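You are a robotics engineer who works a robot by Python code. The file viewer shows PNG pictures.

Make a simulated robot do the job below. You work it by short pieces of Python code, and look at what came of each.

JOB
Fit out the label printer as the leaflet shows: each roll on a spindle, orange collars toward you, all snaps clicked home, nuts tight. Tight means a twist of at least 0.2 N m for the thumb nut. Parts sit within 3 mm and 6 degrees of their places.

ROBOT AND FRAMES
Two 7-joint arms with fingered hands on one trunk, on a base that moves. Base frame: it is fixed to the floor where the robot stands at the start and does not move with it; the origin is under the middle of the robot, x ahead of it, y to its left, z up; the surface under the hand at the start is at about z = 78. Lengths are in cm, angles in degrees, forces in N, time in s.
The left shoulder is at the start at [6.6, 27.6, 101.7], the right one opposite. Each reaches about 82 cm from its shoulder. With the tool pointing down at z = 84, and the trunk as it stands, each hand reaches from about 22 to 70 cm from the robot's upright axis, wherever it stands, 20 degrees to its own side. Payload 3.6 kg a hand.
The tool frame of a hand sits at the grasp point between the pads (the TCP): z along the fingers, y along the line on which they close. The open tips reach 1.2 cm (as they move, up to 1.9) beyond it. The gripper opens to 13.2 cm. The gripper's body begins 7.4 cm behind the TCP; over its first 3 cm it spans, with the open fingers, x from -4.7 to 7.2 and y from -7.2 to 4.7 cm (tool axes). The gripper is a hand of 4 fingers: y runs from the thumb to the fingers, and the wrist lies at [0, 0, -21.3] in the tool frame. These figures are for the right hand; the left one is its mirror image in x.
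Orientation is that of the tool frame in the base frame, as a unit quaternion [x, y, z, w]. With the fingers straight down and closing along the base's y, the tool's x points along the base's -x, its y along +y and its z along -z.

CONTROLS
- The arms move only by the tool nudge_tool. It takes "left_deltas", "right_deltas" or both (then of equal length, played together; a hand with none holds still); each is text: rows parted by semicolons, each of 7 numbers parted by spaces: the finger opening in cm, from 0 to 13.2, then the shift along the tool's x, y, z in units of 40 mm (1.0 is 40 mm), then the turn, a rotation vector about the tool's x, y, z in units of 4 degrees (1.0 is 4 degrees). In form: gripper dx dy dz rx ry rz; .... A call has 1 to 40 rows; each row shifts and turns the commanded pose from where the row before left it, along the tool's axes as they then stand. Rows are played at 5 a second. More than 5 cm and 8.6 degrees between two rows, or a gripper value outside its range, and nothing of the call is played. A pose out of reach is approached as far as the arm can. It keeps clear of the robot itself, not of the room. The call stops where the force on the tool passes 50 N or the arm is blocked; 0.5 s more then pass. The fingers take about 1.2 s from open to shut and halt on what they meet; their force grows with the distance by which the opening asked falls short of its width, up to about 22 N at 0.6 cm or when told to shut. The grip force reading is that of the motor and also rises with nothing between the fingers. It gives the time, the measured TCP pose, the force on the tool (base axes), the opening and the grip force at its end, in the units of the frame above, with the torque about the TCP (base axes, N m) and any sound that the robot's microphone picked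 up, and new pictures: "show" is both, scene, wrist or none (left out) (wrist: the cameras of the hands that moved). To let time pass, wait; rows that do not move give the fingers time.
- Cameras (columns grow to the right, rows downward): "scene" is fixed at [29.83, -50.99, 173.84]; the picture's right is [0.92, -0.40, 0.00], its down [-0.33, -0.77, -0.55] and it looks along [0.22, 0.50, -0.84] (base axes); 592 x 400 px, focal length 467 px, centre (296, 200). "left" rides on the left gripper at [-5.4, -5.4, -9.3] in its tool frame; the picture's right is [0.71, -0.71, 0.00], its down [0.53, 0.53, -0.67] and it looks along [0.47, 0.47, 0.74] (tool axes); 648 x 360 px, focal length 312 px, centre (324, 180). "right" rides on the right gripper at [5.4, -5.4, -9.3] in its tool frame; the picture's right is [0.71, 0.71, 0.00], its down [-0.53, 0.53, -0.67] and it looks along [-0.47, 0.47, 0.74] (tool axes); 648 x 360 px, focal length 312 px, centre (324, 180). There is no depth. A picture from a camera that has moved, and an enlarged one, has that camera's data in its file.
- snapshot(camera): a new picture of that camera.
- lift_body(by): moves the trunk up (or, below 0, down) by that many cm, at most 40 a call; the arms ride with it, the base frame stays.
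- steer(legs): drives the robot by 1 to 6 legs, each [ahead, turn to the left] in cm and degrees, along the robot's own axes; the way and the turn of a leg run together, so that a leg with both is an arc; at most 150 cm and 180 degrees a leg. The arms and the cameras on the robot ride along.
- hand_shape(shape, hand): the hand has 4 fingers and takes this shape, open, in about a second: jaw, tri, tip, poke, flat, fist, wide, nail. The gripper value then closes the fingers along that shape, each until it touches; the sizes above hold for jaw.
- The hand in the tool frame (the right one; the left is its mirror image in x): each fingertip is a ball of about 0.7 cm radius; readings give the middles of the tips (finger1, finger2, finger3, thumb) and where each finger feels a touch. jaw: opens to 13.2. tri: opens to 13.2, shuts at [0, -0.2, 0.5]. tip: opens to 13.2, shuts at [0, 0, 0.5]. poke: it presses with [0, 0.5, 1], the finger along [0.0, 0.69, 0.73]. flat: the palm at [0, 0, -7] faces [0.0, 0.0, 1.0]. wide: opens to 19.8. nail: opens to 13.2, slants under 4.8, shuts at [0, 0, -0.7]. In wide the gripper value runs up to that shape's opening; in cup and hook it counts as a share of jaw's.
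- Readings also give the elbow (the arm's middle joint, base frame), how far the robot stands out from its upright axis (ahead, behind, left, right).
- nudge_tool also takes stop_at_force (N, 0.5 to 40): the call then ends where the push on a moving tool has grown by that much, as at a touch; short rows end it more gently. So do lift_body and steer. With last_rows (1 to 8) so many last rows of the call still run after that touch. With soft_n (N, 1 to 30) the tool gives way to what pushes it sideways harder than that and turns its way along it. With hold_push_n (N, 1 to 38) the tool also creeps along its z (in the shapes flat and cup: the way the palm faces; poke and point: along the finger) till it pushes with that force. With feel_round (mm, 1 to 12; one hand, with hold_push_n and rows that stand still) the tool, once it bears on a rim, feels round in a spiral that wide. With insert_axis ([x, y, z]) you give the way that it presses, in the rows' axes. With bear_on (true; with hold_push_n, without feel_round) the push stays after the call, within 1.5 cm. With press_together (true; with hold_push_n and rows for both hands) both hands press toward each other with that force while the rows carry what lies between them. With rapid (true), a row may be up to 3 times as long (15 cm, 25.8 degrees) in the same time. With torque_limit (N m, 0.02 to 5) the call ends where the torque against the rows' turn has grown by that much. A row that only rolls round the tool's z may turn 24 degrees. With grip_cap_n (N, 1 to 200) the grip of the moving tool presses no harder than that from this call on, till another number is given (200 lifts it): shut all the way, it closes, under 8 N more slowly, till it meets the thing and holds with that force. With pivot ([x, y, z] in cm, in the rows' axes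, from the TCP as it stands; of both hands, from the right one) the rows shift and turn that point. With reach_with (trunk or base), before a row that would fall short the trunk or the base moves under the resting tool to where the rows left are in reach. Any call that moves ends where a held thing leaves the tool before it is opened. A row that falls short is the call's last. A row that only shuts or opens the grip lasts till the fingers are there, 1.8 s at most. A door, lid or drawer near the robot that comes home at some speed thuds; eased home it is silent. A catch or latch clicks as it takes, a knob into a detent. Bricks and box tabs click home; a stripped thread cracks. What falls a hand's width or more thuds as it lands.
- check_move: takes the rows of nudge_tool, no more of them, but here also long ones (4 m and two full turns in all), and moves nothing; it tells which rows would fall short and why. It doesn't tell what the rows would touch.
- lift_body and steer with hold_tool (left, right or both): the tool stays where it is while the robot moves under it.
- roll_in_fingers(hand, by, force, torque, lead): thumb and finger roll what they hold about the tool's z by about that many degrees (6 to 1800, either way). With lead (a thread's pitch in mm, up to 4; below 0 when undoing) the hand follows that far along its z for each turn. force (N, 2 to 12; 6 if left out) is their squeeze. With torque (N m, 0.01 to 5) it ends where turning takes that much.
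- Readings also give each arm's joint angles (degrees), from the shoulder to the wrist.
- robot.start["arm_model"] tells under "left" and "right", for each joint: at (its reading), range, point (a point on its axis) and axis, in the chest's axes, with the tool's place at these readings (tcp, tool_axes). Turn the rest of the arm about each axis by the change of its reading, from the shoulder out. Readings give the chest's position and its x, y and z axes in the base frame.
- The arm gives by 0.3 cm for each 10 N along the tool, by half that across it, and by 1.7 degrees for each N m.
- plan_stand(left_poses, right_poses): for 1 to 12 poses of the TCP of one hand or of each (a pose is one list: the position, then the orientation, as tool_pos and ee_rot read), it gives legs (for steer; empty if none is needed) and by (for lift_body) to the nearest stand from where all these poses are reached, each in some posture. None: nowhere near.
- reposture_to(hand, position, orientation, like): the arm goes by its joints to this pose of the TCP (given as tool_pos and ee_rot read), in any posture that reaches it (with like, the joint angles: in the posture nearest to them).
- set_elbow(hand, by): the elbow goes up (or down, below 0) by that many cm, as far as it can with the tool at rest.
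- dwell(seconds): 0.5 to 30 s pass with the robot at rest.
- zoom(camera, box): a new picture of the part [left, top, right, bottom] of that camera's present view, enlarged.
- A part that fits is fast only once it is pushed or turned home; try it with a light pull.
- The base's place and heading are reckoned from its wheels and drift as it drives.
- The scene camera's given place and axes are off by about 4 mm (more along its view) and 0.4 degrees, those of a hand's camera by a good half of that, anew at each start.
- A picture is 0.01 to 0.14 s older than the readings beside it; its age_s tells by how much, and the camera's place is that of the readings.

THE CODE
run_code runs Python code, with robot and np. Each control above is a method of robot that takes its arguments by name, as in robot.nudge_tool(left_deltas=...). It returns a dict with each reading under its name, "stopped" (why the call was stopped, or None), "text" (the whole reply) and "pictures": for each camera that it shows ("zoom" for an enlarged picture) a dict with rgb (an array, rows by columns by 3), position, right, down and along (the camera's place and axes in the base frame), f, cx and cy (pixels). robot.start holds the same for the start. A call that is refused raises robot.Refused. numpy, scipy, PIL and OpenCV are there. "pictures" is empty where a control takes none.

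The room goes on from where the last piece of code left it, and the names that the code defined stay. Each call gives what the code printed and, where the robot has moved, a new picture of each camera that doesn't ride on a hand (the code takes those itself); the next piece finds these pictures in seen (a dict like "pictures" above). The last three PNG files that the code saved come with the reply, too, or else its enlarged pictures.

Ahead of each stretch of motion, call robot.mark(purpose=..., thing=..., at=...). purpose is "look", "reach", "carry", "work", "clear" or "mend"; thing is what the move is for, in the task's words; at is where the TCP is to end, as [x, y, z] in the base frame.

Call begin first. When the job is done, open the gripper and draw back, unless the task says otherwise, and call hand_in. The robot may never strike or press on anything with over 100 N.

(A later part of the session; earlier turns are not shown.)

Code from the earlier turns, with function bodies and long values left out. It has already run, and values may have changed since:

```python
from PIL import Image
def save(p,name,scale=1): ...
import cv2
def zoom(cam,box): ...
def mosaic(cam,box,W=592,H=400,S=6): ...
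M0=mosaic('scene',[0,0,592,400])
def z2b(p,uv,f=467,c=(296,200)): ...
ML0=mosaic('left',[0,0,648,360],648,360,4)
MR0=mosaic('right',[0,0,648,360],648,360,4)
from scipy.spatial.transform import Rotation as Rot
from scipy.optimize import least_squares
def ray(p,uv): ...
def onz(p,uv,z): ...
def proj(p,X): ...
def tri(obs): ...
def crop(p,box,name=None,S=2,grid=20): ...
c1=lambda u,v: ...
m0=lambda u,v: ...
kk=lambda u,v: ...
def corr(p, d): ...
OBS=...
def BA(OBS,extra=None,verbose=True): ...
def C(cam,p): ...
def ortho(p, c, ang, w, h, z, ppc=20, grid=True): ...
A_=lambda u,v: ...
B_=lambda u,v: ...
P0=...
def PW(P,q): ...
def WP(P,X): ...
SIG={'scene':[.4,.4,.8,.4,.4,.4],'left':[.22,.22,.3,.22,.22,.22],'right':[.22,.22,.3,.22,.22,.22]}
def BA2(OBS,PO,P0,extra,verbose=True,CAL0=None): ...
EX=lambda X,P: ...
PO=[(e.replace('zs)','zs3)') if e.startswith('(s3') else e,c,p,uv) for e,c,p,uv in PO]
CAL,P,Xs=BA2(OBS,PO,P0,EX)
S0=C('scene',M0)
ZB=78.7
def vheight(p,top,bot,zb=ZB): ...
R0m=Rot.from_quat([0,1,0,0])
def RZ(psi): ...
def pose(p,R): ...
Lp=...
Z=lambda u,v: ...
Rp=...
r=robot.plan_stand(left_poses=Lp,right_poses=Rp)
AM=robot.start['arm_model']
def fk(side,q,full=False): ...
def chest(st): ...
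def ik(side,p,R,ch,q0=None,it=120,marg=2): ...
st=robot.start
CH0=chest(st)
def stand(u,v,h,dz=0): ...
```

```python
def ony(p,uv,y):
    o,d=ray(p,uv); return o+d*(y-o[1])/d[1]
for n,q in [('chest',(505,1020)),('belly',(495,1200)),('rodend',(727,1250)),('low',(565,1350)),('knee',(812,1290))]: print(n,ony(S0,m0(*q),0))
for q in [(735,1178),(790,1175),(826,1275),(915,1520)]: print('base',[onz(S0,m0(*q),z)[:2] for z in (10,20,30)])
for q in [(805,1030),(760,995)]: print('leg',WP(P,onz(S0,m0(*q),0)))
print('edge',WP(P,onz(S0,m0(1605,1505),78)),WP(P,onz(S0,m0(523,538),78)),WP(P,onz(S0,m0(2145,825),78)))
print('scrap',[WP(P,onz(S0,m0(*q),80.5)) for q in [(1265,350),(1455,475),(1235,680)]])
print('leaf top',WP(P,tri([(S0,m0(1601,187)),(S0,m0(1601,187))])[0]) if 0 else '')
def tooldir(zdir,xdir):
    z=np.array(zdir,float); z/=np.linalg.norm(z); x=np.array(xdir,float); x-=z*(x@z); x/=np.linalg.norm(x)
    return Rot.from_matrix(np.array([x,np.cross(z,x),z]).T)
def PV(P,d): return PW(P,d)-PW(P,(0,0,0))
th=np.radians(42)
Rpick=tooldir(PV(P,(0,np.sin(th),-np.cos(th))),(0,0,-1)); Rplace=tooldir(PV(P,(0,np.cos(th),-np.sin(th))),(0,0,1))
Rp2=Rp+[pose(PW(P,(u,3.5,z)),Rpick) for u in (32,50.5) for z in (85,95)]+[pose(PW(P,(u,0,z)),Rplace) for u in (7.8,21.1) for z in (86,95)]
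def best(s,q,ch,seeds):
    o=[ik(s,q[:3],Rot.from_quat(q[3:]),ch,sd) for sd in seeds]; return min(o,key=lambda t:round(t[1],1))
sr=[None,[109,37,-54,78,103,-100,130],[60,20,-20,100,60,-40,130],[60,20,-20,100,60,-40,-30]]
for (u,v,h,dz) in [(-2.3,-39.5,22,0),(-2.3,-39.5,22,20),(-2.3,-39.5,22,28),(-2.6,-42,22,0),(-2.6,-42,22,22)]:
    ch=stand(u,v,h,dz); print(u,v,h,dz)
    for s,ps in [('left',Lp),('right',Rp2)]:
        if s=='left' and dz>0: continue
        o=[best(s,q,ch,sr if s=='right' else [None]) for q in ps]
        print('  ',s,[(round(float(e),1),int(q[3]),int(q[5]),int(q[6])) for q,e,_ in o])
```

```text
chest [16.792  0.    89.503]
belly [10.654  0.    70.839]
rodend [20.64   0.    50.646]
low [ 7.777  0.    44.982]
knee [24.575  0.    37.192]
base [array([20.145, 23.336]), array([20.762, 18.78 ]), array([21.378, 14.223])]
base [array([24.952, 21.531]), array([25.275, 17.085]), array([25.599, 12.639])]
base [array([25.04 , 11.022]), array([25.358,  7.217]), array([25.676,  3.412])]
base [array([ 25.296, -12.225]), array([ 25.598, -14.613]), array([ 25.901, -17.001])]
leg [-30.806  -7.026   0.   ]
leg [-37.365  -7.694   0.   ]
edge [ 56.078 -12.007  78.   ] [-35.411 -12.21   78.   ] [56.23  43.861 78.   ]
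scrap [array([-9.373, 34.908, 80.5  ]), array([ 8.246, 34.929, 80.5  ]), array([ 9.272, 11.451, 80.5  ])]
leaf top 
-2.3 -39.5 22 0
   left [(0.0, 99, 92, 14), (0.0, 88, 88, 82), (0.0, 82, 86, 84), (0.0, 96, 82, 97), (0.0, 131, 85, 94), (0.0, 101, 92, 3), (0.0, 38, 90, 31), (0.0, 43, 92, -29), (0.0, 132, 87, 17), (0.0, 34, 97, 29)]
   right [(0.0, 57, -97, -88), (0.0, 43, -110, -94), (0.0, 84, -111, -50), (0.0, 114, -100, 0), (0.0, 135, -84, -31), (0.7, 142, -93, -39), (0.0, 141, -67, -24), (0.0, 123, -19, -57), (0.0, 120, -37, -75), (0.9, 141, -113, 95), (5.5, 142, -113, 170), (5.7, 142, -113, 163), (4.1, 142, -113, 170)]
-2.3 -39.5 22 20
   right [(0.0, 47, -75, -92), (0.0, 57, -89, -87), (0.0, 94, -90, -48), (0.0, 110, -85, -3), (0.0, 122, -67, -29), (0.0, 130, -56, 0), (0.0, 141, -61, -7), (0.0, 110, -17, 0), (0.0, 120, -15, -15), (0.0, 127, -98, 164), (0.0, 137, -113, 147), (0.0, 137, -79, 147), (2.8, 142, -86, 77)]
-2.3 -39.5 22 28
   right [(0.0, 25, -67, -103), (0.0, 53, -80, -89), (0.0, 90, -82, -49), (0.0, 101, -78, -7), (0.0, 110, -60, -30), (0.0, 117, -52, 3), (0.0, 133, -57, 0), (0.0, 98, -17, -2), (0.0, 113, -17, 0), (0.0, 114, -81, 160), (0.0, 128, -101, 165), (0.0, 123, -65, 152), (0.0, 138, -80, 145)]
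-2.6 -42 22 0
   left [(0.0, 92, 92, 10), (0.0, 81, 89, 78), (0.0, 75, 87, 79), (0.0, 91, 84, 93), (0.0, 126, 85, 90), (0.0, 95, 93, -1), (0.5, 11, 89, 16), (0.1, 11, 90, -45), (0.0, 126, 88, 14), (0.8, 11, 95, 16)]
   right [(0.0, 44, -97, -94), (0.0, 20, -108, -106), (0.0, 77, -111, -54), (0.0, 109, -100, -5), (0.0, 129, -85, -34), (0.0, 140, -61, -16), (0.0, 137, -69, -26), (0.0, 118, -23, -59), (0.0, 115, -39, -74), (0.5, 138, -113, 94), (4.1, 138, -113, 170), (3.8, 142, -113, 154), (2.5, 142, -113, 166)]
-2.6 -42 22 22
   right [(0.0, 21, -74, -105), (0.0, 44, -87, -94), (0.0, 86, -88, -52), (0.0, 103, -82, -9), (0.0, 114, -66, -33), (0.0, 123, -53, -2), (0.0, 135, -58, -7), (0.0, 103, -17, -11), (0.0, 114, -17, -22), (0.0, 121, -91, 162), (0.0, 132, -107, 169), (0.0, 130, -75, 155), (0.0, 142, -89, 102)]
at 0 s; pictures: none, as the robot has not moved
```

```python
from scipy.spatial.transform import Slerp
ST=dict(robot.start)
def upd(r):
    global ST
    ST={**ST,**{k:v for k,v in r.items() if k not in('pictures',)}}; return r
def tp(h): return np.array(ST[h+'_tool_pos'],float),Rot.from_quat(ST[h+'_ee_rot'])
def yaw_of(R):
    m=(R*R0m.inv()).as_matrix(); return np.degrees(np.arctan2(m[1,0],m[0,0]))
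def show(r,h):
    p,R=tp(h); tilt=R.apply([0,0,1])
    print('t',r.get('time'),'stop',r.get('stopped'),'| pos',p,'uv',WP(P,p)[:2],'yaw %.2f'%yaw_of(R),'z',tilt,'F',r.get(h+'_contact_force'),'T',r.get(h+'_ft_torque'),'gap',r.get(h+'_finger_gap'),'gf',r.get(h+'_finger_force'))
    for l in r['text'].split('\n'):
        k=l.split(':')[0]
        if k in('time','trunk travel left (down, up)','robot x, y, heading','stands out','chest position','chest axes') : continue
        if any(k==s+'_'+t for s in('left','right') for t in('tool_pos','ee_rot','contact_force','ft_torque','finger_gap','finger_force','shape','fingertips','joint angles','elbow')): continue
        if l.strip(): print('   >',l)
def path(keys,v=3.2,w=7.0,rnd=3.0,ease=2.0):
    """keys: [(pos,R,grip)], first = start. Rounded corners, eased ends. Returns per-row poses."""
    ps=[];rs=[];gs=[];ss=[0]
    for (p0,R0_,g0),(p1,R1,g1) in zip(keys[:-1],keys[1:]):
        rv=(R0_.inv()*R1).as_rotvec(); n=max(np.linalg.norm(np.array(p1)-p0)/v,np.degrees(np.linalg.norm(rv))/w,1e-3)
        ss.append(ss[-1]+n)
    ss=np.array(ss); T=ss[-1]; N=max(2,int(T*30)); s=np.linspace(0,T,N)
    Pp=np.stack([np.interp(s,ss,[k[0][i] for k in keys]) for i in range(3)],1)
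    Q=Slerp(ss,Rot.concatenate([k[1] for k in keys]))(np.clip(s,0,T)).as_quat()
    for i in range(1,N):
        if Q[i]@Q[i-1]<0: Q[i]*=-1
    G=np.interp(s,ss,[k[2] for k in keys])
    if len(keys)>2 and rnd>0:
        hw=min(int(rnd/v*30),N-1); A=np.c_[Pp,Q]
        if hw>1:
            Ae=np.vstack([2*A[0]-A[hw:0:-1],A,2*A[-1]-A[-2:-hw-2:-1]]); ker=np.hanning(2*hw+3)[1:-1]; ker/=ker.sum()
            A=np.stack([np.convolve(Ae[:,i],ker,'valid') for i in range(7)],1); Pp,Q=A[:,:3],A[:,3:]
    e=min(ease,max(T,1)); n=int(np.ceil(T+e-1e-6)); n=max(n,1); t=np.linspace(0,n,n*20+1)
    vel=np.minimum(1,np.minimum(t,n-t)/e+.02); cum=np.r_[0,np.cumsum((vel[1:]+vel[:-1])/2)]; sv=(cum/cum[-1]*T)[20::20]
    return [(np.array([np.interp(x,s,Pp[:,i]) for i in range(3)]),Rot.from_quat([np.interp(x,s,Q[:,i]) for i in range(4)]),float(np.interp(x,s,G))) for x in sv]
def rows(p,R,seq):
    out=[]
    for p1,R1,g in seq:
        d=R.inv().apply(p1-p)/4; rv=np.degrees((R.inv()*R1).as_rotvec())/4
        out.append('%.3f %.5f %.5f %.5f %.5f %.5f %.5f'%(g,*d,*rv)); p,R=p1,R1
    return '; '.join(out)
GR={'left':13.2,'right':13.2}
def go(h,keys,check=False,v=3.2,w=7.0,rnd=3.0,ease=2.0,tail=0,quiet=False,**kw):
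    p,R=tp(h); ks=[(p,R,GR[h])]
    for k in keys:
        ks.append((np.array(k[0],float),k[1] if len(k)>1 and k[1] is not None else ks[-1][1],k[2] if len(k)>2 else ks[-1][2]))
    seq=path(ks,v,w,rnd,ease); seq+=[seq[-1]]*tail
    txt=rows(p,R,seq)
    if check:
        print(len(seq),'rows:',robot.check_move(**{h+'_deltas':txt})['text']); return seq
    r=upd(robot.nudge_tool(**{h+'_deltas':txt},**kw)); GR[h]=seq[-1][2]
    if not quiet:
        show(r,h); p2,R2=tp(h); print('   err',p2-ks[-1][0],np.degrees((R2*ks[-1][1].inv()).as_rotvec()),'rows',len(seq),'q',ST[h+'_joint angles'])
    return r
for tgt,psi in [([65,41.8,80.3],112),([61.4,51.8,80],40),([65,41.8,84],112),([51.4,47.1,81],147),([37.4,29.2,80.5],112)]:
    go('left',[([tgt[0],tgt[1],92],RZ(psi/2),3),(tgt,RZ(psi),3)],check=True)
robot.mark(purpose='reach',thing='first green guide',at=[50.75,30.0,81.2])
r=upd(robot.hand_shape(shape='tip',hand='left')); show(r,'left'); print(r['left_fingertips'])
z=zoom('scene',[90,20,215,135])
```

```text
22 rows: left hand would fall short: row 13 (row 13: the arm is stretched; short by 0.5 cm and 1.0 degrees; another posture of the arm reaches the last pose; with reach_with the robot looks for a place from which the rows are in reach)
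left fingertips at the last pose, as now bent (base frame): [[62.2, 48.4, 80.0], [58.1, 38.9, 80.0], [67.6, 34.8, 80.0], [71.7, 44.3, 80.0]]
19 rows: every row is in reach
left fingertips at the last pose, as now bent (base frame): [[66.9, 56.3, 79.7], [56.6, 57.2, 79.7], [55.7, 46.9, 79.7], [66.0, 46.0, 79.7]]
22 rows: left hand would fall short: row 13 (row 13: the arm is stretched; short by 0.5 cm and 1.0 degrees; another posture of the arm reaches the last pose; with reach_with the robot looks for a place from which the rows are in reach)
left fingertips at the last pose, as now bent (base frame): [[62.2, 48.4, 83.7], [58.1, 38.9, 83.6], [67.6, 34.8, 83.7], [71.7, 44.3, 83.7]]
23 rows: every row is in reach
left fingertips at the last pose, as now bent (base frame): [[45.2, 50.9, 80.6], [47.3, 40.8, 80.6], [57.4, 42.9, 80.7], [55.3, 53.1, 80.7]]
18 rows: every row is in reach
left fingertips at the last pose, as now bent (base frame): [[34.5, 35.8, 80.1], [30.5, 26.3, 80.1], [40.0, 22.3, 80.1], [44.0, 31.8, 80.1]]
t 0.9 stop None | pos [ 33.59  25.27 104.78] uv [-15.579 -10.315] yaw 0.11 z [-0.002 -0.    -1.   ] F [0.3, -0.7, -0.2] T [-0.01, 0.0, 0.01] gap 13.19 gf 0.1
[[-9.47, 0.09, -0.77], [0.02, 7.29, 0.44], [9.5, 0.09, -0.82], [-0.06, -7.31, 0.48]]
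at 1 s; pictures: scene, 115_zoom.png
```

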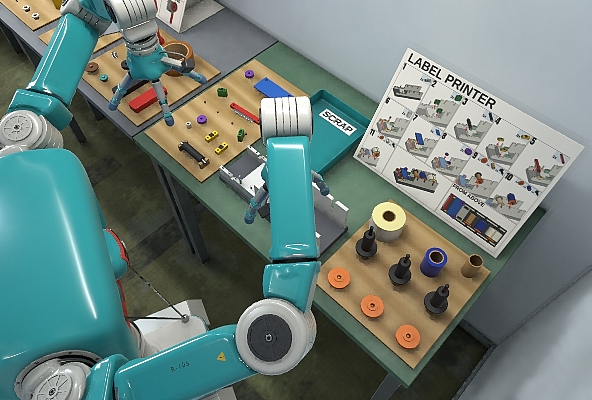

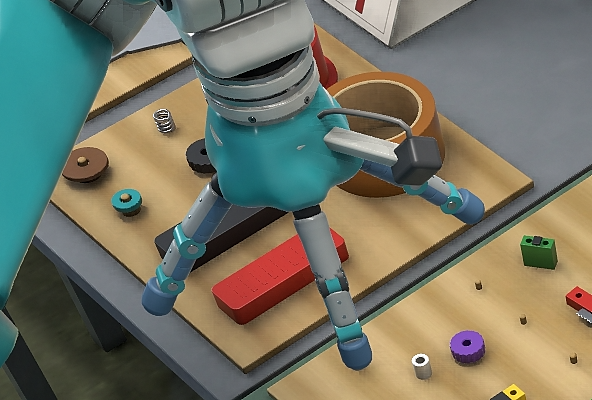

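```python
def view(cam,X=None,half=None,S=4,box=None):
    """sharp picture of the region round world point X (raw camera data; apply C() for the calibrated one)"""
    W,H=(592,400) if cam=='scene' else (648,360)
    if box is None:
        b=C(cam,robot.snapshot(camera=cam)['pictures'][cam]); uv=proj(b,X)
        hw,hh=half; x0=int(np.clip(uv[0]-hw,0,W-2*hw)); y0=int(np.clip(uv[1]-hh,0,H-2*hh)); box=[x0,y0,x0+2*hw,y0+2*hh]
    return mosaic(cam,box,W,H,S)
r=go('left',[([50.75,30.0,88.0],RZ(47),3.0)])
print(r['left_fingertips'])
V1=mosaic('left',[0,0,648,360],648,360,3)
save(V1,'a.png')
```

```text
t 4.2 stop None | pos [50.53 29.87 88.08] uv [-13.454   7.11 ] yaw 47.03 z [-0.003  0.001 -1.   ] F [-1.0, -0.1, 0.2] T [0.01, -0.01, 0.0] gap 2.99 gf 0.1
   > left joints allow a turn about the tool's z of: [170.0, -170.0]
   err [-0.22 -0.13  0.08] [0.059 0.151 0.029] rows 10 q [90.7, 68.7, -68.6, 95.8, -80.0, 94.8, 4.5]
[[-9.47, 0.09, -0.77], [0.0, 2.17, 0.56], [9.5, 0.09, -0.82], [-0.01, -2.21, 0.51]]
at 4 s; pictures: scene, a.png
```

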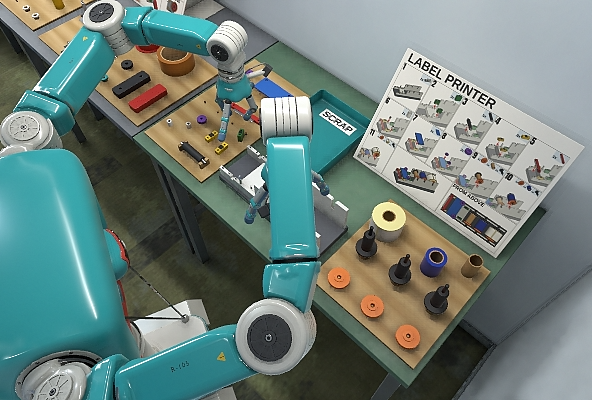

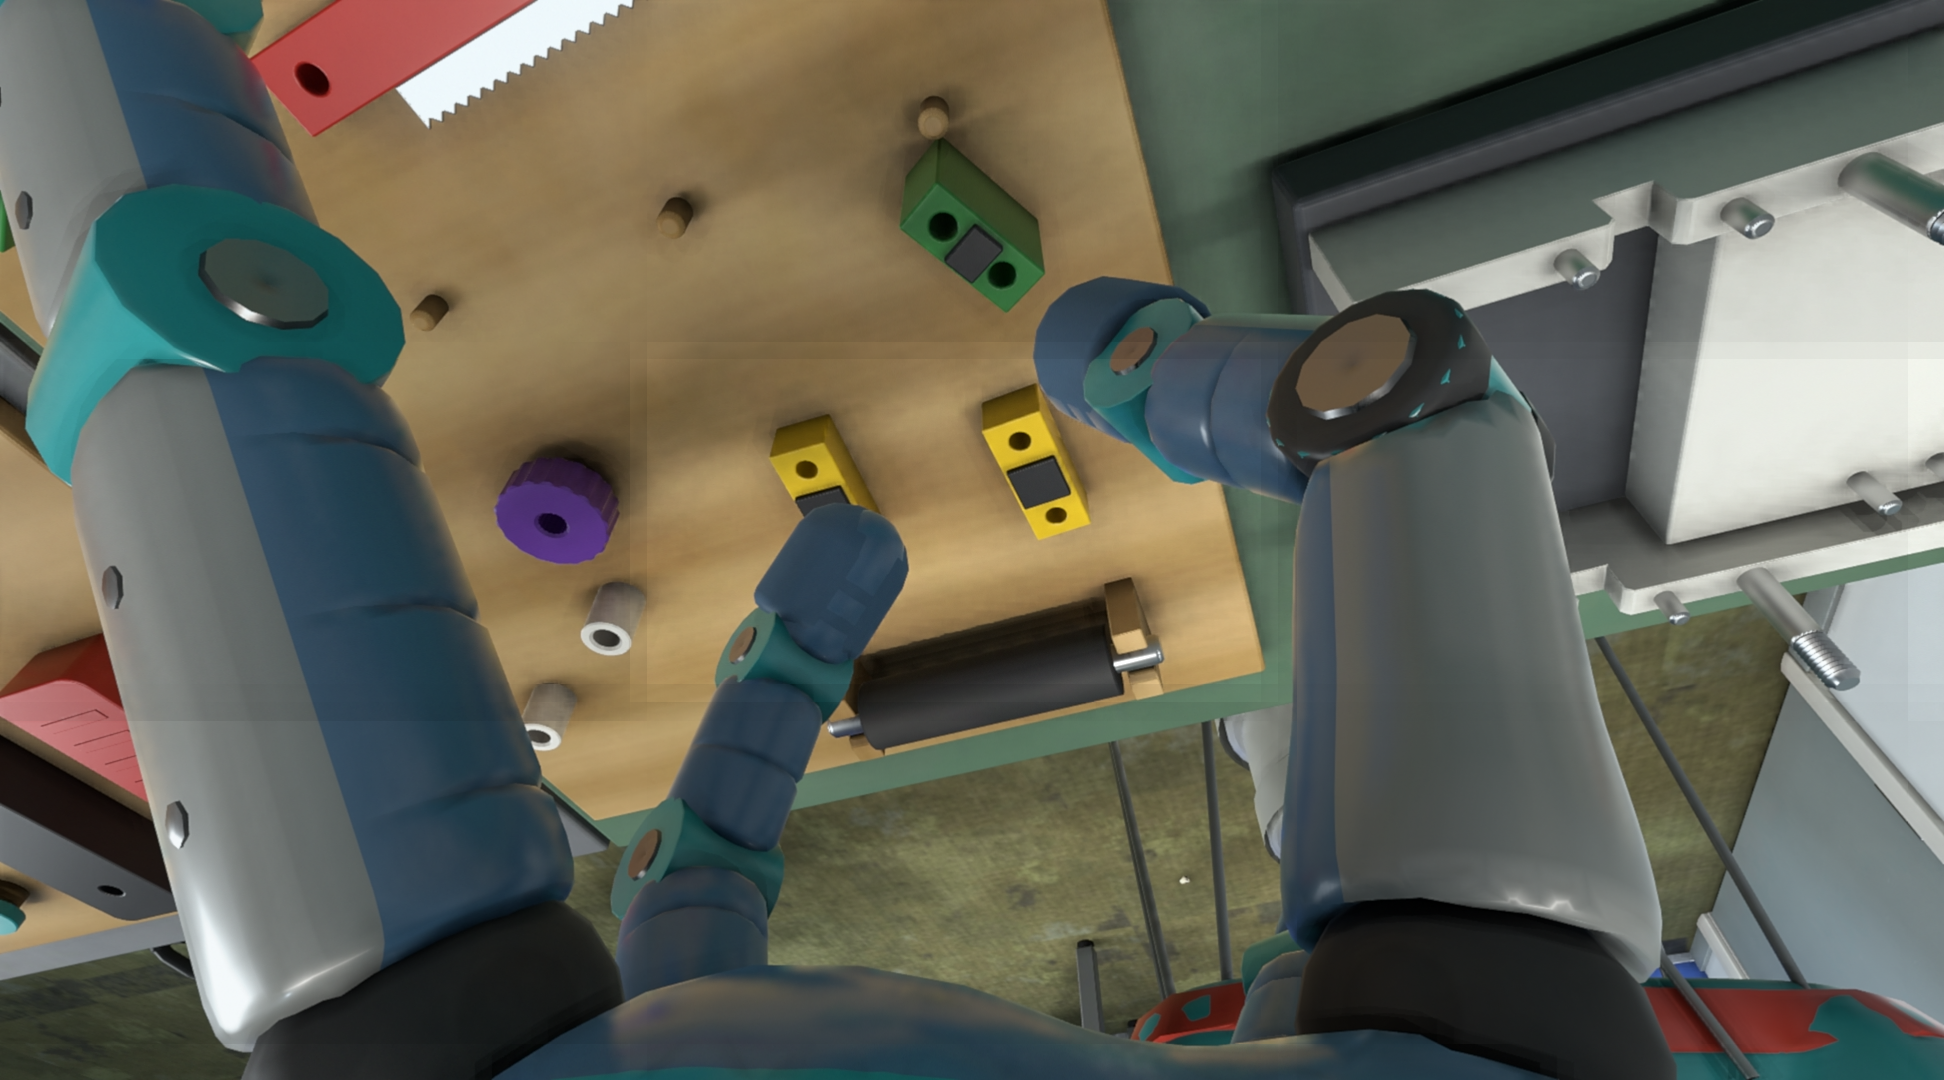

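```python
def blob(p,uv,r,dark=True,ch=None):
    """centroid of the dark (or bright) blob near uv"""
    u,v=uv
    for _ in range(2):
        x0,y0=int(round(u))-r,int(round(v))-r
        a=p['rgb'][max(y0,0):y0+2*r+1,max(x0,0):x0+2*r+1].astype(np.float32); g=a.mean(2) if ch is None else ch(a)
        g=cv2.GaussianBlur(g,(0,0),0.8)
        if not dark: g=-g
        yy,xx=np.mgrid[:g.shape[0],:g.shape[1]]; xx=xx+max(x0,0); yy=yy+max(y0,0); d=np.hypot(xx-u,yy-v)
        lo=np.percentile(g[d<r*.35],50); hi=np.percentile(g[(d>r*.75)&(d<=r)],60)
        m=(g<(lo+hi)/2).astype(np.uint8); n,lab=cv2.connectedComponents(m,connectivity=4); l=lab.flat[np.argmin(d+1e3*(1-m))]
        mm=lab==l; u,v=xx[mm].mean(),yy[mm].mean()
    if np.hypot(u-uv[0],v-uv[1])>r*.4: print('blob moved far',uv,(u,v)); return tuple(uv)
    return (u,v)
def addo(n,c,p,uv): OBS.setdefault(n,[]).append((c,p,uv))
addo('sp1','left',V1,(606,638)); addo('sp2','left',V1,(541,736)); addo('nut1','left',V1,blob(V1,(551,523),22))
addo('bc','left',V1,(598,818))
for n,q,s in [('gB1',(942,226),(1256,905)),('gB2',(1001,274),(1236,952)),('y1a',(806,469),(940,934)),('y2a',(1019,440),(1053,1076)),('y2b',(1056,515),(974,1141)),('reda',(312,78),(1165,599))]:
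    OBS[n]=[('left',V1,blob(V1,q,22 if n!='reda' else 28)),('scene',M0,blob(M0,c1(*s),9))]
OBS['bc2']=[('left',V1,(1265,670)),('scene',M0,c1(777,1527))]
OBS['gBc']=[('left',V1,(938,181)),('scene',M0,c1(1289,890))]
OBS['gBb']=[('left',V1,(940,139)),('scene',M0,c1(1297,960))]
OBS['redc']=[('left',V1,(314,135)),('scene',M0,c1(1120,602))]
PO+=[('(uc1,w,zpin)','left',V1,(1585,277)),('(uc2,w,zpin)','left',V1,(1760,225)),('(uc2,-w,zpin)','left',V1,(1679,617)),('(0,-w,zstud)','left',V1,(1844,679)),('(ug1,-vg,zg)','left',V1,(1890,507)),
 ('(u0,w+t,zl)','left',V1,(1331,313)) if 0 else ('((uc1+uc2)/2-nw,w+t,zn)','left',V1,(1594,200)),('((uc1+uc2)/2+nw,w+t,zn)','left',V1,(1652,181)),('(up0,-w+t,zp)','left',V1,(1668,544))]
from scipy.sparse import lil_matrix
def BA3(OBS,PO,P0,extra,verbose=1):
    names=list(OBS); cams=['scene','left','right']; pk=list(P0)
    pics={}
    for n in names:
        for c,p,uv in OBS[n]: pics[id(p)]=(c,p)
    for e,c,p,uv in PO: pics[id(p)]=(c,p)
    ids=[i for i in pics if pics[i][0]!='scene']
    X0=[tri([(corr(p,CAL[c]),uv) for c,p,uv in OBS[n]])[0] for n in names]
    code=[compile(e,'','eval') for e,_,_,_ in PO]; n1=18+len(pk); n2=n1+6*len(ids)
    grp={i:([(k,uv) for k,n in enumerate(names) for c,p,uv in OBS[n] if id(p)==i],[(k,uv) for k,(e,c,p,uv) in enumerate(PO) if id(p)==i]) for i in pics}
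    def un(x): return {c:x[6*i:6*i+6] for i,c in enumerate(cams)},dict(zip(pk,x[18:n1])),dict(zip(ids,x[n1:n2].reshape(-1,6))),x[n2:].reshape(-1,3)
    def f(x,det=False):
        D,P,E,X=un(x); r=[D[c]/SIG[c] for c in cams]+[E[i]/np.array([.03,.03,.03,.06,.06,.06]) for i in ids]
        W=PW(P,np.array([eval(e,{},P) for e in code])); out=[]
        for i,(c,p) in pics.items():
            q=corr(p,D[c]+E.get(i,0)); a,b=grp[i]
            XX=np.array([X[k] for k,_ in a]+[W[k] for k,_ in b]); uv=np.array([u for _,u in a+b]); d=proj(q,XX)-uv
            r.append(d.ravel()/1.2)
            if det: out+=[(c,n,e) for n,e in zip([names[k] for k,_ in a]+[PO[k][0] for k,_ in b],d)]
        if det: return out
        r.append(extra(dict(zip(names,X)),P)); r.append([(P[k]-P0[k])/20 for k in pk])
        return np.concatenate(r)
    x0=np.r_[np.concatenate([CAL[c] for c in cams]),[P.get(k,P0[k]) for k in pk],np.zeros(6*len(ids)),np.ravel(X0)]
    s=least_squares(f,x0,loss='soft_l1',f_scale=2,max_nfev=25)
    D,Pn,E,X=un(s.x); cov=np.linalg.pinv(s.jac.T@s.jac); sd=np.sqrt(np.diag(cov))
    if verbose:
        for i,c in enumerate(cams): print(c,D[c],'+-',sd[6*i:6*i+6])
        print({k:round(float(v),2) for k,v in Pn.items()},'sd',sd[18:21])
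        print('outliers',[(c,n,e.round(1).tolist()) for c,n,e in f(s.x,True) if np.abs(e).max()>2.8])
    return D,Pn,dict(zip(names,X)),E
EX=lambda X,P:[(X['sp1'][2]-X['sp2'][2])/.02,(X['ga'][2]-X['gb'][2])/.02,(X['gB1'][2]-X['ga'][2])/.02,(X['gB1'][2]-X['gB2'][2])/.02,(X['y2a'][2]-X['y2b'][2])/.02,(X['y2a'][2]-X['y1a'][2])/.02,(X['bc'][2]-X['b2c'][2])/.05,(X['bc'][2]-X['bc2'][2])/.05,(X['leafc'][2]-X['leafd'][2])/.03,(X['roll'][2]-X['blue'][2])/.1]
OBS.pop('ob',None)
CAL,P,Xs,EE=BA3(OBS,PO,P0,EX)
print({n:Xs[n].round(2).tolist() for n in Xs})
```

```text
scene [0.735 0.091 0.005 0.303 0.336 0.493] +- [0.291 0.234 0.394 0.107 0.129 0.135]
left [-0.02   0.017  0.022  0.094  0.197  0.183] +- [0.114 0.149 0.154 0.13  0.137 0.117]
right [0.119 0.077 0.096 0.126 0.008 0.125] +- [0.16  0.159 0.196 0.111 0.112 0.127]
{'x': 49.05, 'y': 14.81, 'yaw': 22.03, 'w': 4.54, 't': 0.38, 'zl': 83.16, 'zp': 82.16, 'zt': 88.34, 'u0': -7.38, 'ubar': -6.41, 'uc1': -4.09, 'uc2': -1.68, 'zpin': 83.84, 'zstud': 86.02, 'ug1': 2.29, 'ug2': 3.69, 'vg': 3.4, 'zg': 83.15, 'ut': 5.42, 'ue': 24.96, 's1': 7.8, 's2': 13.79, 's3': 21.19, 'sw': 0.47, 'zs': 86.24, 'up0': -1.14, 'up1': 4.98, 'ch': 0.27, 'zn': 82.33, 'nw': 0.44, 'zs3': 85.24} sd [0.104 0.12  0.147]
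outliers []
{'sp1': [39.21, 39.21, 80.57], 'sp2': [34.79, 42.15, 80.57], 'nut1': [42.99, 39.76, 80.31], 'bc': [27.63, 42.6, 78.93], 'ga': [50.89, 47.4, 81.38], 'gb': [52.05, 46.57, 81.38], 'col': [55.97, -16.98, 80.59], 'roll': [71.8, -9.81, 84.5], 's2': [67.71, -22.15, 90.65], 'leafc': [75.11, 12.25, 78.63], 'leafd': [90.89, -26.54, 78.63], 'b2c': [77.13, -3.05, 78.91], 'blue': [75.84, -22.68, 84.5], 'tc': [24.47, 42.71, 78.29], 'gB1': [51.17, 30.4, 81.38], 'gB2': [50.29, 29.3, 81.38], 'y1a': [44.73, 33.5, 80.18], 'y2a': [45.7, 28.61, 80.18], 'y2b': [43.53, 27.59, 80.18], 'reda': [52.83, 41.41, 79.94], 'bc2': [36.57, 20.47, 78.94], 'gBc': [51.97, 30.48, 81.41], 'gBb': [51.91, 30.5, 79.14], 'redc': [51.86, 41.81, 79.89]}
at 4 s; pictures: none, as the robot has not moved
```

```python
gB=(Xs['gB1']+Xs['gB2'])/2
robot.mark(purpose='reach',thing='first green guide',at=[gB[0],gB[1],81.43])
r=go('left',[([gB[0],gB[1],85],RZ(46.3),2.6),([gB[0],gB[1],81.43],RZ(46.3),2.4)],v=2.2)
V2=view('left',gB,(100,70),S=4); save(V2,'a.png')
```

```text
t 5.8 stop None | pos [50.78 29.83 81.44] uv [-13.274   7.238] yaw 46.01 z [ 0.003 -0.003 -1.   ] F [0.2, 0.1, -0.4] T [0.02, -0.01, 0.02] gap 2.49 gf 0.1
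   > left joints allow a turn about the tool's z of: [170.0, -170.0]
   err [ 0.054 -0.018  0.01 ] [-0.166 -0.195 -0.294] rows 6 q [84.6, 67.5, -71.9, 97.3, -85.0, 86.9, 3.9]
at 6 s; pictures: scene, a.png
```

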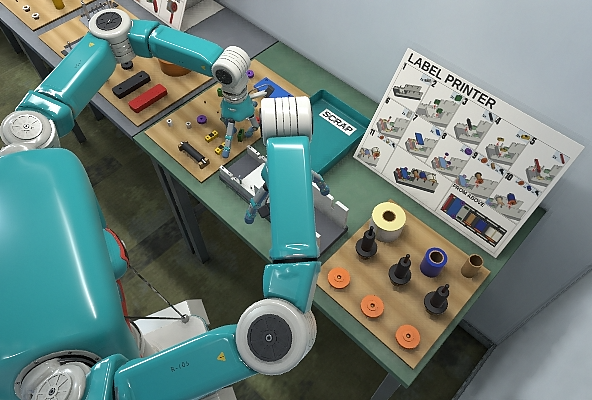

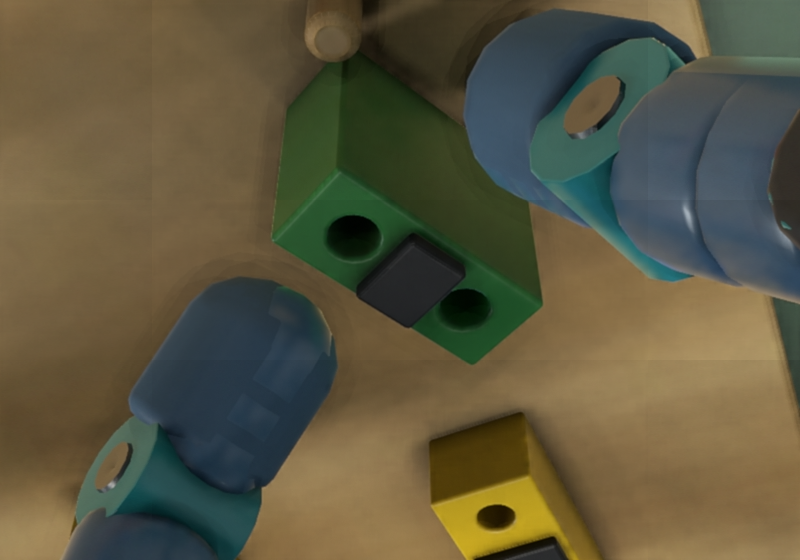

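```python
addo('gB1','left',V2,(352.5,237.5)); addo('gB2','left',V2,(464.5,310)); addo('y2a','left',V2,blob(V2,(495,516),30)); addo('gBc','left',V2,(339,171))
CAL,P,Xs,EE=BA3(OBS,PO,P0,EX)
def grip(h,g,n=1,**kw):
    r=upd(robot.nudge_tool(**{h+'_deltas':'; '.join(['%.2f 0 0 0 0 0 0'%g]*n)},**kw)); GR[h]=g; show(r,h); print('   tips',r[h+'_fingertips']); return r
r=grip('left',0,1,grip_cap_n=16)
V3=view('left',gB,(100,70),S=4); save(V3,'a.png')
```

```text
scene [ 0.745  0.128 -0.196  0.292  0.365  0.484] +- [0.289 0.23  0.375 0.107 0.128 0.136]
left [-0.036  0.003 -0.007  0.105  0.215  0.217] +- [0.113 0.148 0.153 0.128 0.137 0.116]
right [ 0.057  0.044  0.05   0.122 -0.015  0.118] +- [0.153 0.156 0.193 0.111 0.111 0.127]
{'x': 49.08, 'y': 14.76, 'yaw': 22.03, 'w': 4.55, 't': 0.39, 'zl': 83.12, 'zp': 82.12, 'zt': 88.31, 'u0': -7.39, 'ubar': -6.42, 'uc1': -4.1, 'uc2': -1.68, 'zpin': 83.8, 'zstud': 85.99, 'ug1': 2.3, 'ug2': 3.7, 'vg': 3.41, 'zg': 83.12, 'ut': 5.43, 'ue': 25.0, 's1': 7.82, 's2': 13.81, 's3': 21.22, 'sw': 0.47, 'zs': 86.21, 'up0': -1.14, 'up1': 4.98, 'ch': 0.27, 'zn': 82.29, 'nw': 0.44, 'zs3': 85.21} sd [0.103 0.116 0.148]
outliers []
t 7.3 stop None | pos [50.77 29.85 81.47] uv [-13.351   7.225] yaw 46.01 z [ 0.003 -0.003 -1.   ] F [1.4, -0.9, -1.1] T [-0.02, -0.01, 0.05] gap 0.71 gf 15.2
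   > left_mean force: [0.09, -0.25, 0.07]
   > left_touch: [-, [-0.02, 0.54, 0.49], -, [0.05, -0.59, 0.53]]
   > right_mean force: [0.03, -0.01, -0.02]
   > left joints allow a turn about the tool's z of: [170.0, -170.0]
   tips [[-8.71, -0.06, -0.2], [-0.01, 0.91, 0.53], [8.62, 0.07, -0.08], [-0.07, -0.92, 0.43]]
at 7 s; pictures: scene, a.png
```

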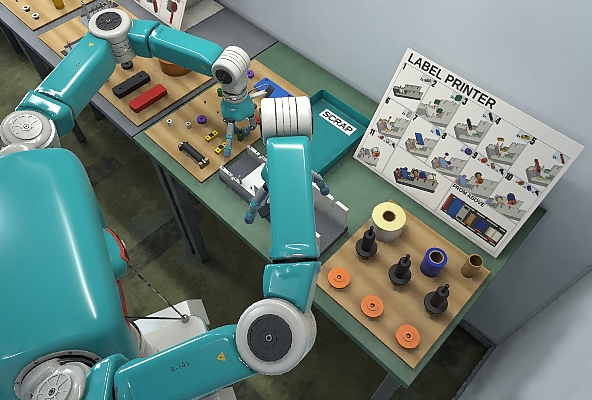

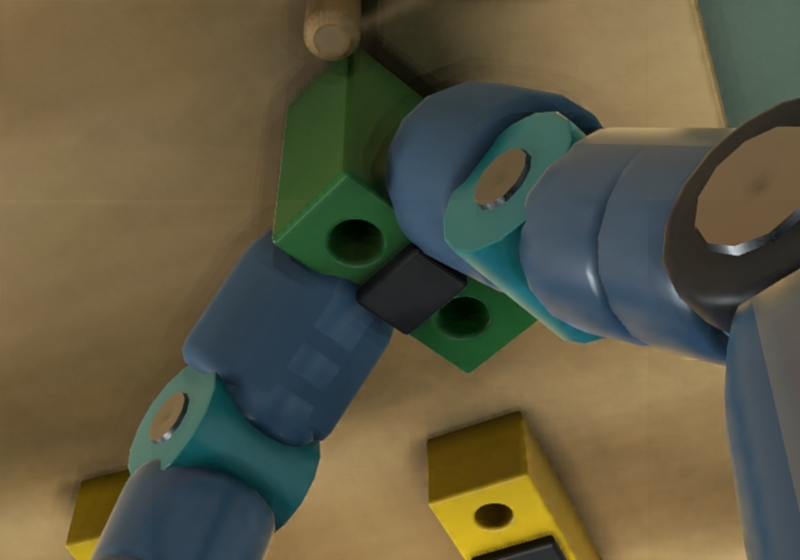

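```python
def fitpose(p,model,uvs,X0,R0_,prior=(1,1,1,10,10,10),sig=1.0):
    """6-dof pose from model points; prior sd on world xyz (cm) and rotvec (deg)"""
    model=np.array(model,float); uvs=np.array(uvs,float)
    def f(x):
        R=Rot.from_rotvec(np.radians(x[3:]))*R0_
        return np.r_[(proj(p,X0+x[:3]+R.apply(model))-uvs).ravel()/sig,x/np.array(prior)]
    s=least_squares(f,np.zeros(6),loss='soft_l1',f_scale=2)
    return X0+s.x[:3],Rot.from_rotvec(np.radians(s.x[3:]))*R0_,s.fun[:-6].round(1),s.x
Rz=lambda a:Rot.from_euler('z',a,degrees=True)
q=C('left',V2); zt=Xs['gB1'][2]; print(zt)
W=np.array([onz(q,u,zt) for u in [(339,171),(272,240),(472,364),(543,304),(352.5,237.5),(464.5,310)]]); print(W,np.linalg.norm(np.diff(W,axis=0),axis=1))
print(vheight(q,(339,171),(340,52),78.95))
q=C('left',V3)
W=np.array([onz(q,u,zt) for u in [(344,174),(273,240),(468,373),(356,241.5),(463,317)]]); print(W,np.linalg.norm(np.diff(W,axis=0),axis=1))
d=W[3]-W[4]; print('yaw',np.degrees(np.arctan2(d[1],d[0])),(W[3]+W[4])/2); d=W[1]-W[2]; print('yaw',np.degrees(np.arctan2(d[1],d[0])))
```

```text
81.32009226144703
[[51.99  30.465 81.32 ]
 [51.204 31.111 81.32 ]
 [49.631 29.136 81.32 ]
 [50.445 28.477 81.32 ]
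 [51.243 30.351 81.32 ]
 [50.359 29.249 81.32 ]] [1.018 2.525 1.048 2.036 1.412]
(array([51.888, 30.531, 78.95 ]), array([51.885, 30.472, 81.163]))
[[51.933 30.405 81.32 ]
 [51.177 31.086 81.32 ]
 [49.473 29.145 81.32 ]
 [51.169 30.3   81.32 ]
 [50.238 29.236 81.32 ]] [1.018 2.583 2.052 1.413]
yaw 48.83204697526461 [50.704 29.768 81.32 ]
yaw 48.71805974883882
at 7 s; pictures: none, as the robot has not moved
```

```python
def inhand(h,X,R):
    p,Rt=tp(h); return Rt.inv().apply(np.array(X)-p),Rt.inv()*R
def toolfor(ih,X,R):
    Rt=R*ih[1].inv(); return np.array(X)-Rt.apply(ih[0]),Rt
IH=inhand('left',[50.704,29.768,78.95],Rz(48.8))   # middle of the underside
print(IH[0])
pt,Rt=toolfor(IH,PW(P,(3.0,P['vg'],P['zp'])),Rz(P['yaw']+90)); print(pt,yaw_of(Rt))
p,R=tp('left')
robot.mark(purpose='carry',thing='first green guide',at=pt.tolist())
r=go('left',[(p+[0,0,4],R),([p[0]+.5,p[1]-4,90.5],RZ(62)),([pt[0],pt[1]+1,91],Rt),([pt[0],pt[1],89.3],Rt)])
V4=mosaic('left',[0,0,648,360],648,360,3); save(V4,'a.png')
```

```text
[0.106 0.002 2.52 ]
[53.32  13.356 84.645] 109.2378361456089
t 10.3 stop None | pos [53.32 13.23 89.26] uv [3.012 3.354] yaw 109.38 z [ 0.002  0.006 -1.   ] F [0.2, 1.2, 0.3] T [-0.04, 0.02, 0.01] gap 0.71 gf 16.4
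   > left_touch: [-, [-0.03, 0.48, 0.43], -, [0.05, -0.61, 0.46]]
   > left joints allow a turn about the tool's z of: [250.0, -90.0]
   err [-0.    -0.126 -0.04 ] [0.247 0.13  0.14 ] rows 13 q [101.2, 43.1, -73.6, 80.5, -79.7, 94.7, 78.5]
at 10 s; pictures: scene, a.png
```

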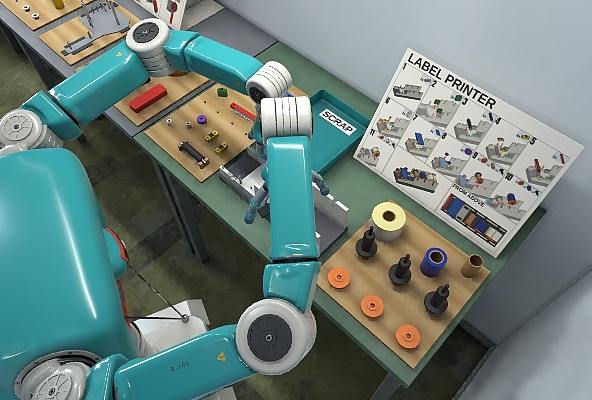

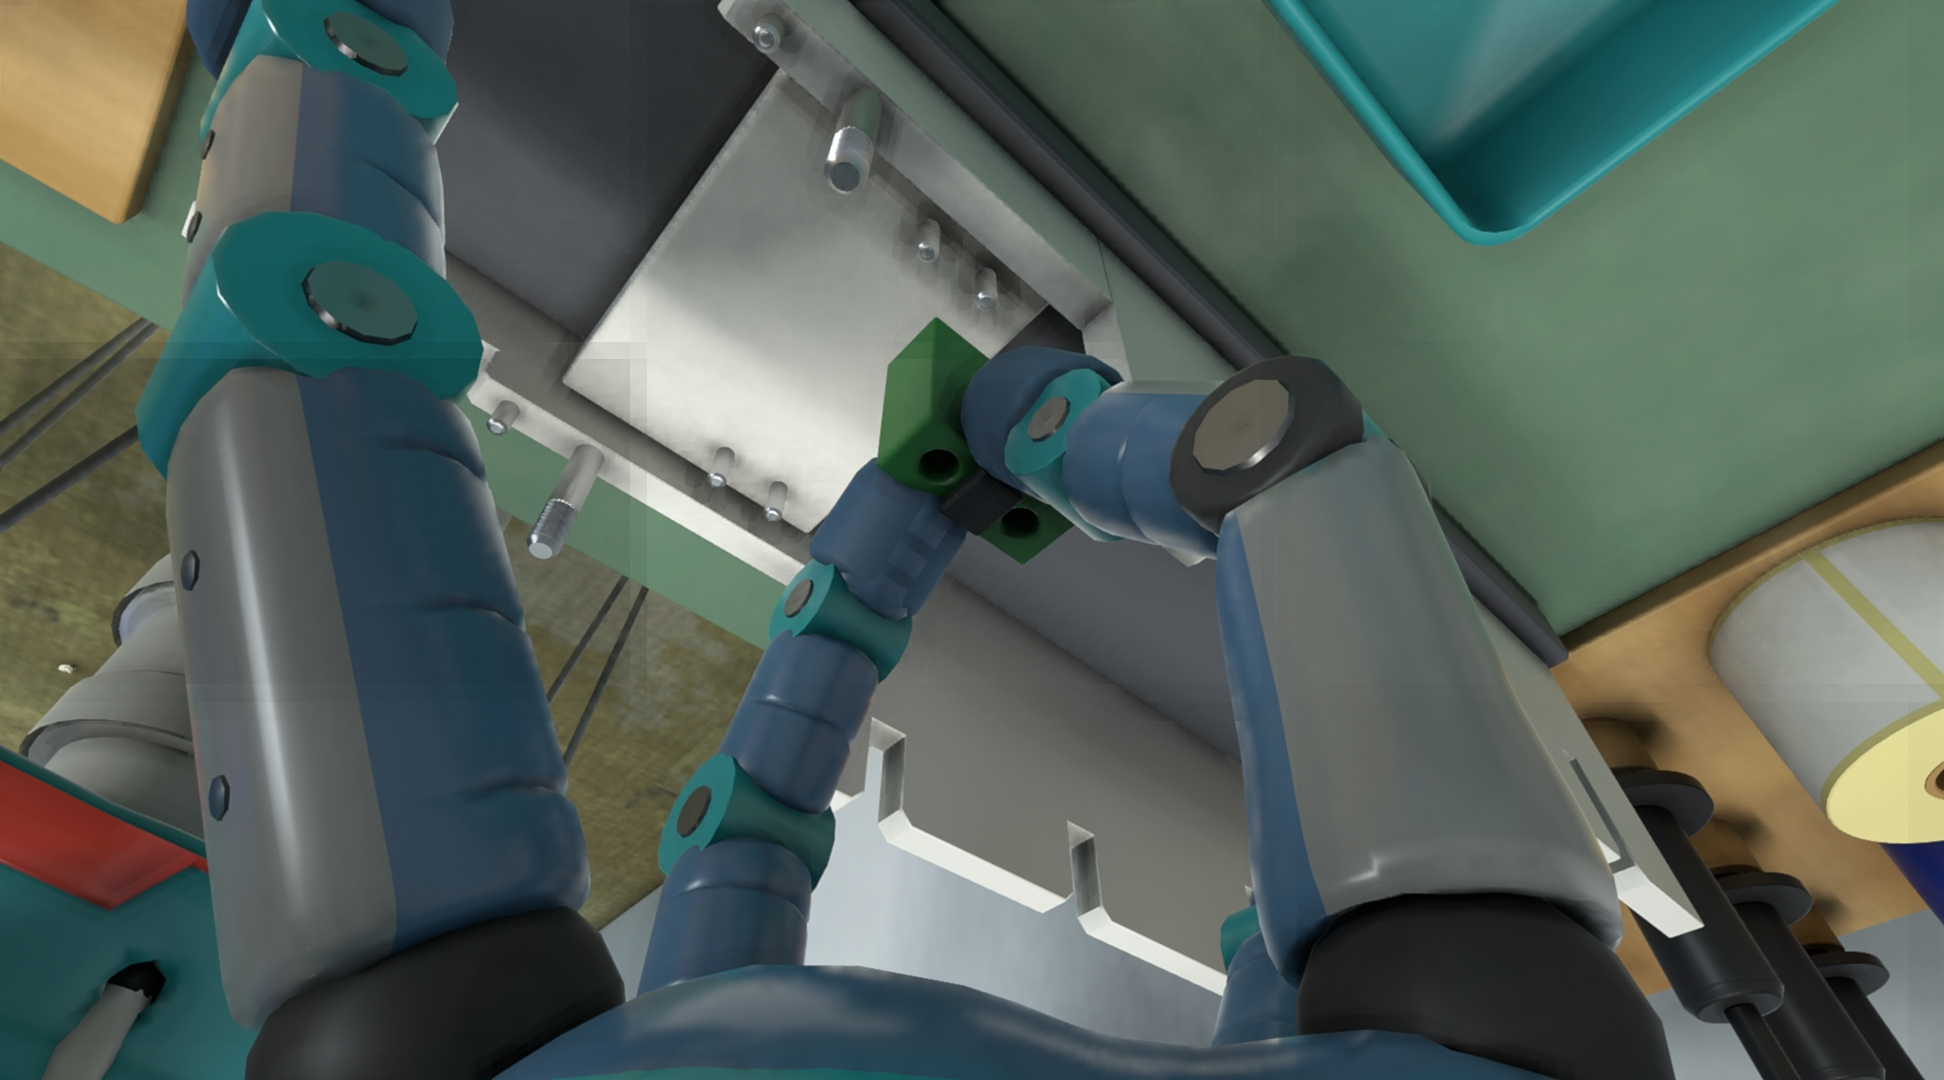

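```python
PO+=[(e,'left',V4,uv) for e,uv in [('(uc2,w,zpin)',(765,39)),('(0,w,zstud)',(844.5,176)),('(ug1,vg,zg)',(926,252.5)),('(ug2,vg,zg)',(985.5,300.5)),('(ug1,-vg,zg)',(716.5,481.5)),('(ug2,-vg,zg)',(771.5,515.5)),
  ('(0,-w,zstud)',(540,550)),('(uc2,-w,zpin)',(495,427)),('(up0,-w+t,zp)',(563,380)),('(s2-sw,-w+t,zs)',(1067,821)),('(s2+sw,-w+t,zs)',(1094,835)),('(s1+sw,-w+t,zs)',(905,736)),('(s1+sw+ch,-w-t,zt)',(887,842)),('(s2-sw-ch,-w-t,zt)',(1044,912)),('(ut,w+t,zl)',(1112,302)),('(up1,w-t,zp)',(1050,305))]][:-1]
CAL,P,Xs,EE=BA3(OBS,PO,P0,EX)
def toolcam(h,p):
    """calibrated camera expressed in the tool frame of the present reading"""
    q=C(h,p); t,R=tp(h); Ri=R.inv(); o=dict(q); o['position']=Ri.apply(q['position']-t)
    for k in('right','down','along'): o[k]=Ri.apply(q[k])
    return o
print([((np.array(u)-[V3['cx'],V3['cy']])/V3['f']*V4['f']+[V4['cx'],V4['cy']]).round(1) for u in [(356,241.5),(463,317),(273,240),(468,373)]])
print(blob(V4,(938,464),27),blob(V4,(1019,521),24))
q=C('left',V4)
for e in ['(ug1,vg,zg)','(ug2,vg,zg)']: print(proj(q,PW(P,eval(e,{},P))))
print(WP(P,onz(q,(926,252.5),P['zg'])),WP(P,onz(q,(985.5,300.5),P['zg'])))
```

```text
scene [ 0.536  0.072 -0.2    0.21   0.379  0.601] +- [0.249 0.202 0.322 0.097 0.119 0.119]
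left [0.022 0.087 0.133 0.09  0.203 0.347] +- [0.05  0.13  0.139 0.103 0.113 0.096]
right [ 0.207 -0.042 -0.079  0.192 -0.08   0.196] +- [0.105 0.137 0.167 0.103 0.106 0.115]
{'x': 48.89, 'y': 14.72, 'yaw': 21.89, 'w': 4.55, 't': 0.39, 'zl': 83.12, 'zp': 82.11, 'zt': 88.35, 'u0': -7.39, 'ubar': -6.41, 'uc1': -4.1, 'uc2': -1.69, 'zpin': 83.8, 'zstud': 86.01, 'ug1': 2.3, 'ug2': 3.7, 'vg': 3.41, 'zg': 83.12, 'ut': 5.43, 'ue': 24.99, 's1': 7.82, 's2': 13.82, 's3': 21.22, 'sw': 0.47, 'zs': 86.24, 'up0': -1.13, 'up1': 4.98, 'ch': 0.27, 'zn': 82.29, 'nw': 0.45, 'zs3': 85.25} sd [0.05  0.051 0.126]
outliers [('left', '(up0,-w+t,zp)', [-1.4, 4.0])]
[array([939. , 466.1]), array([1019.2,  522.8]), array([876.8, 465. ]), array([1023. ,  564.8])]
(np.float64(938.1363163371489), np.float64(464.417273673257)) (np.float64(1019.7183770883055), np.float64(522.2625298329356))
[927.617 251.064]
[986.142 300.223]
[ 2.3    3.367 83.123] [ 3.694  3.394 83.123]
at 10 s; pictures: none, as the robot has not moved
```

```python
def held2(h,pic,uv1,uv2,ztool,H):
    """two holes on the top of the held part (top at tool z = ztool, part H high, part's up = -tool z as gripped): pose of its underside's middle in the tool frame"""
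    q=toolcam(h,pic); a=onz(q,uv1,ztool); b=onz(q,uv2,ztool); return a,b
Rg=Rot.from_quat(robot.start['left_ee_rot'])
# tilt of the tool at the grasp, kept from IH
a,b=held2('left',V4,(938.1,464.4),(1019.7,522.3),81.47-Xs['gB1'][2],2.35); print(a,b,np.linalg.norm(a-b),Xs['gB1'][2])
def ih_from(a,b,up,H):
    x=(a-b); x-=up*(x@up); x/=np.linalg.norm(x); Rm=Rot.from_matrix(np.array([x,np.cross(up,x),up]).T)
    return (a+b)/2-up*H,Rm
up=IH[1].apply([0,0,1]); IH=ih_from(a,b,up,2.4); print(IH[0],up)
pins=PW(P,(3.0,3.39,P['zp']))
pt,Rt=toolfor(IH,pins,Rz(P['yaw']+90)); print(pt,yaw_of(Rt),Rt.apply([0,0,1]))
robot.mark(purpose='carry',thing='first green guide',at=pt.tolist())
r=go('left',[(pt+[0,0,1.3],Rt)],v=1.2,stop_at_force=4)
V5=view('left',pins+[0,0,1.5],(108,60),S=4); save(V5,'a.png')
```

```text
[-0.383  0.084  0.172] [1.079 0.023 0.172] 1.4632431573474936 81.29834001938055
[0.349 0.064 2.572] [-0.    -0.004 -1.   ]
[53.09  13.55  84.682] 109.50257235823527 [ 0.004  0.002 -1.   ]
t 12.2 stop None | pos [53.1  13.69 86.  ] uv [2.529 3.519] yaw 109.70 z [ 0.011  0.002 -1.   ] F [-0.4, 0.1, -1.2] T [0.03, 0.02, 0.01] gap 0.71 gf 16.0
   > left_touch: [-, [-0.06, 0.51, 0.55], -, [0.03, -0.65, 0.51]]
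   > left joints allow a turn about the tool's z of: [250.0, -90.0]
   err [0.01  0.14  0.018] [ 0.009 -0.403  0.194] rows 5 q [99.6, 44.4, -76.5, 83.7, -80.6, 90.2, 79.9]
at 12 s; pictures: scene, a.png
```

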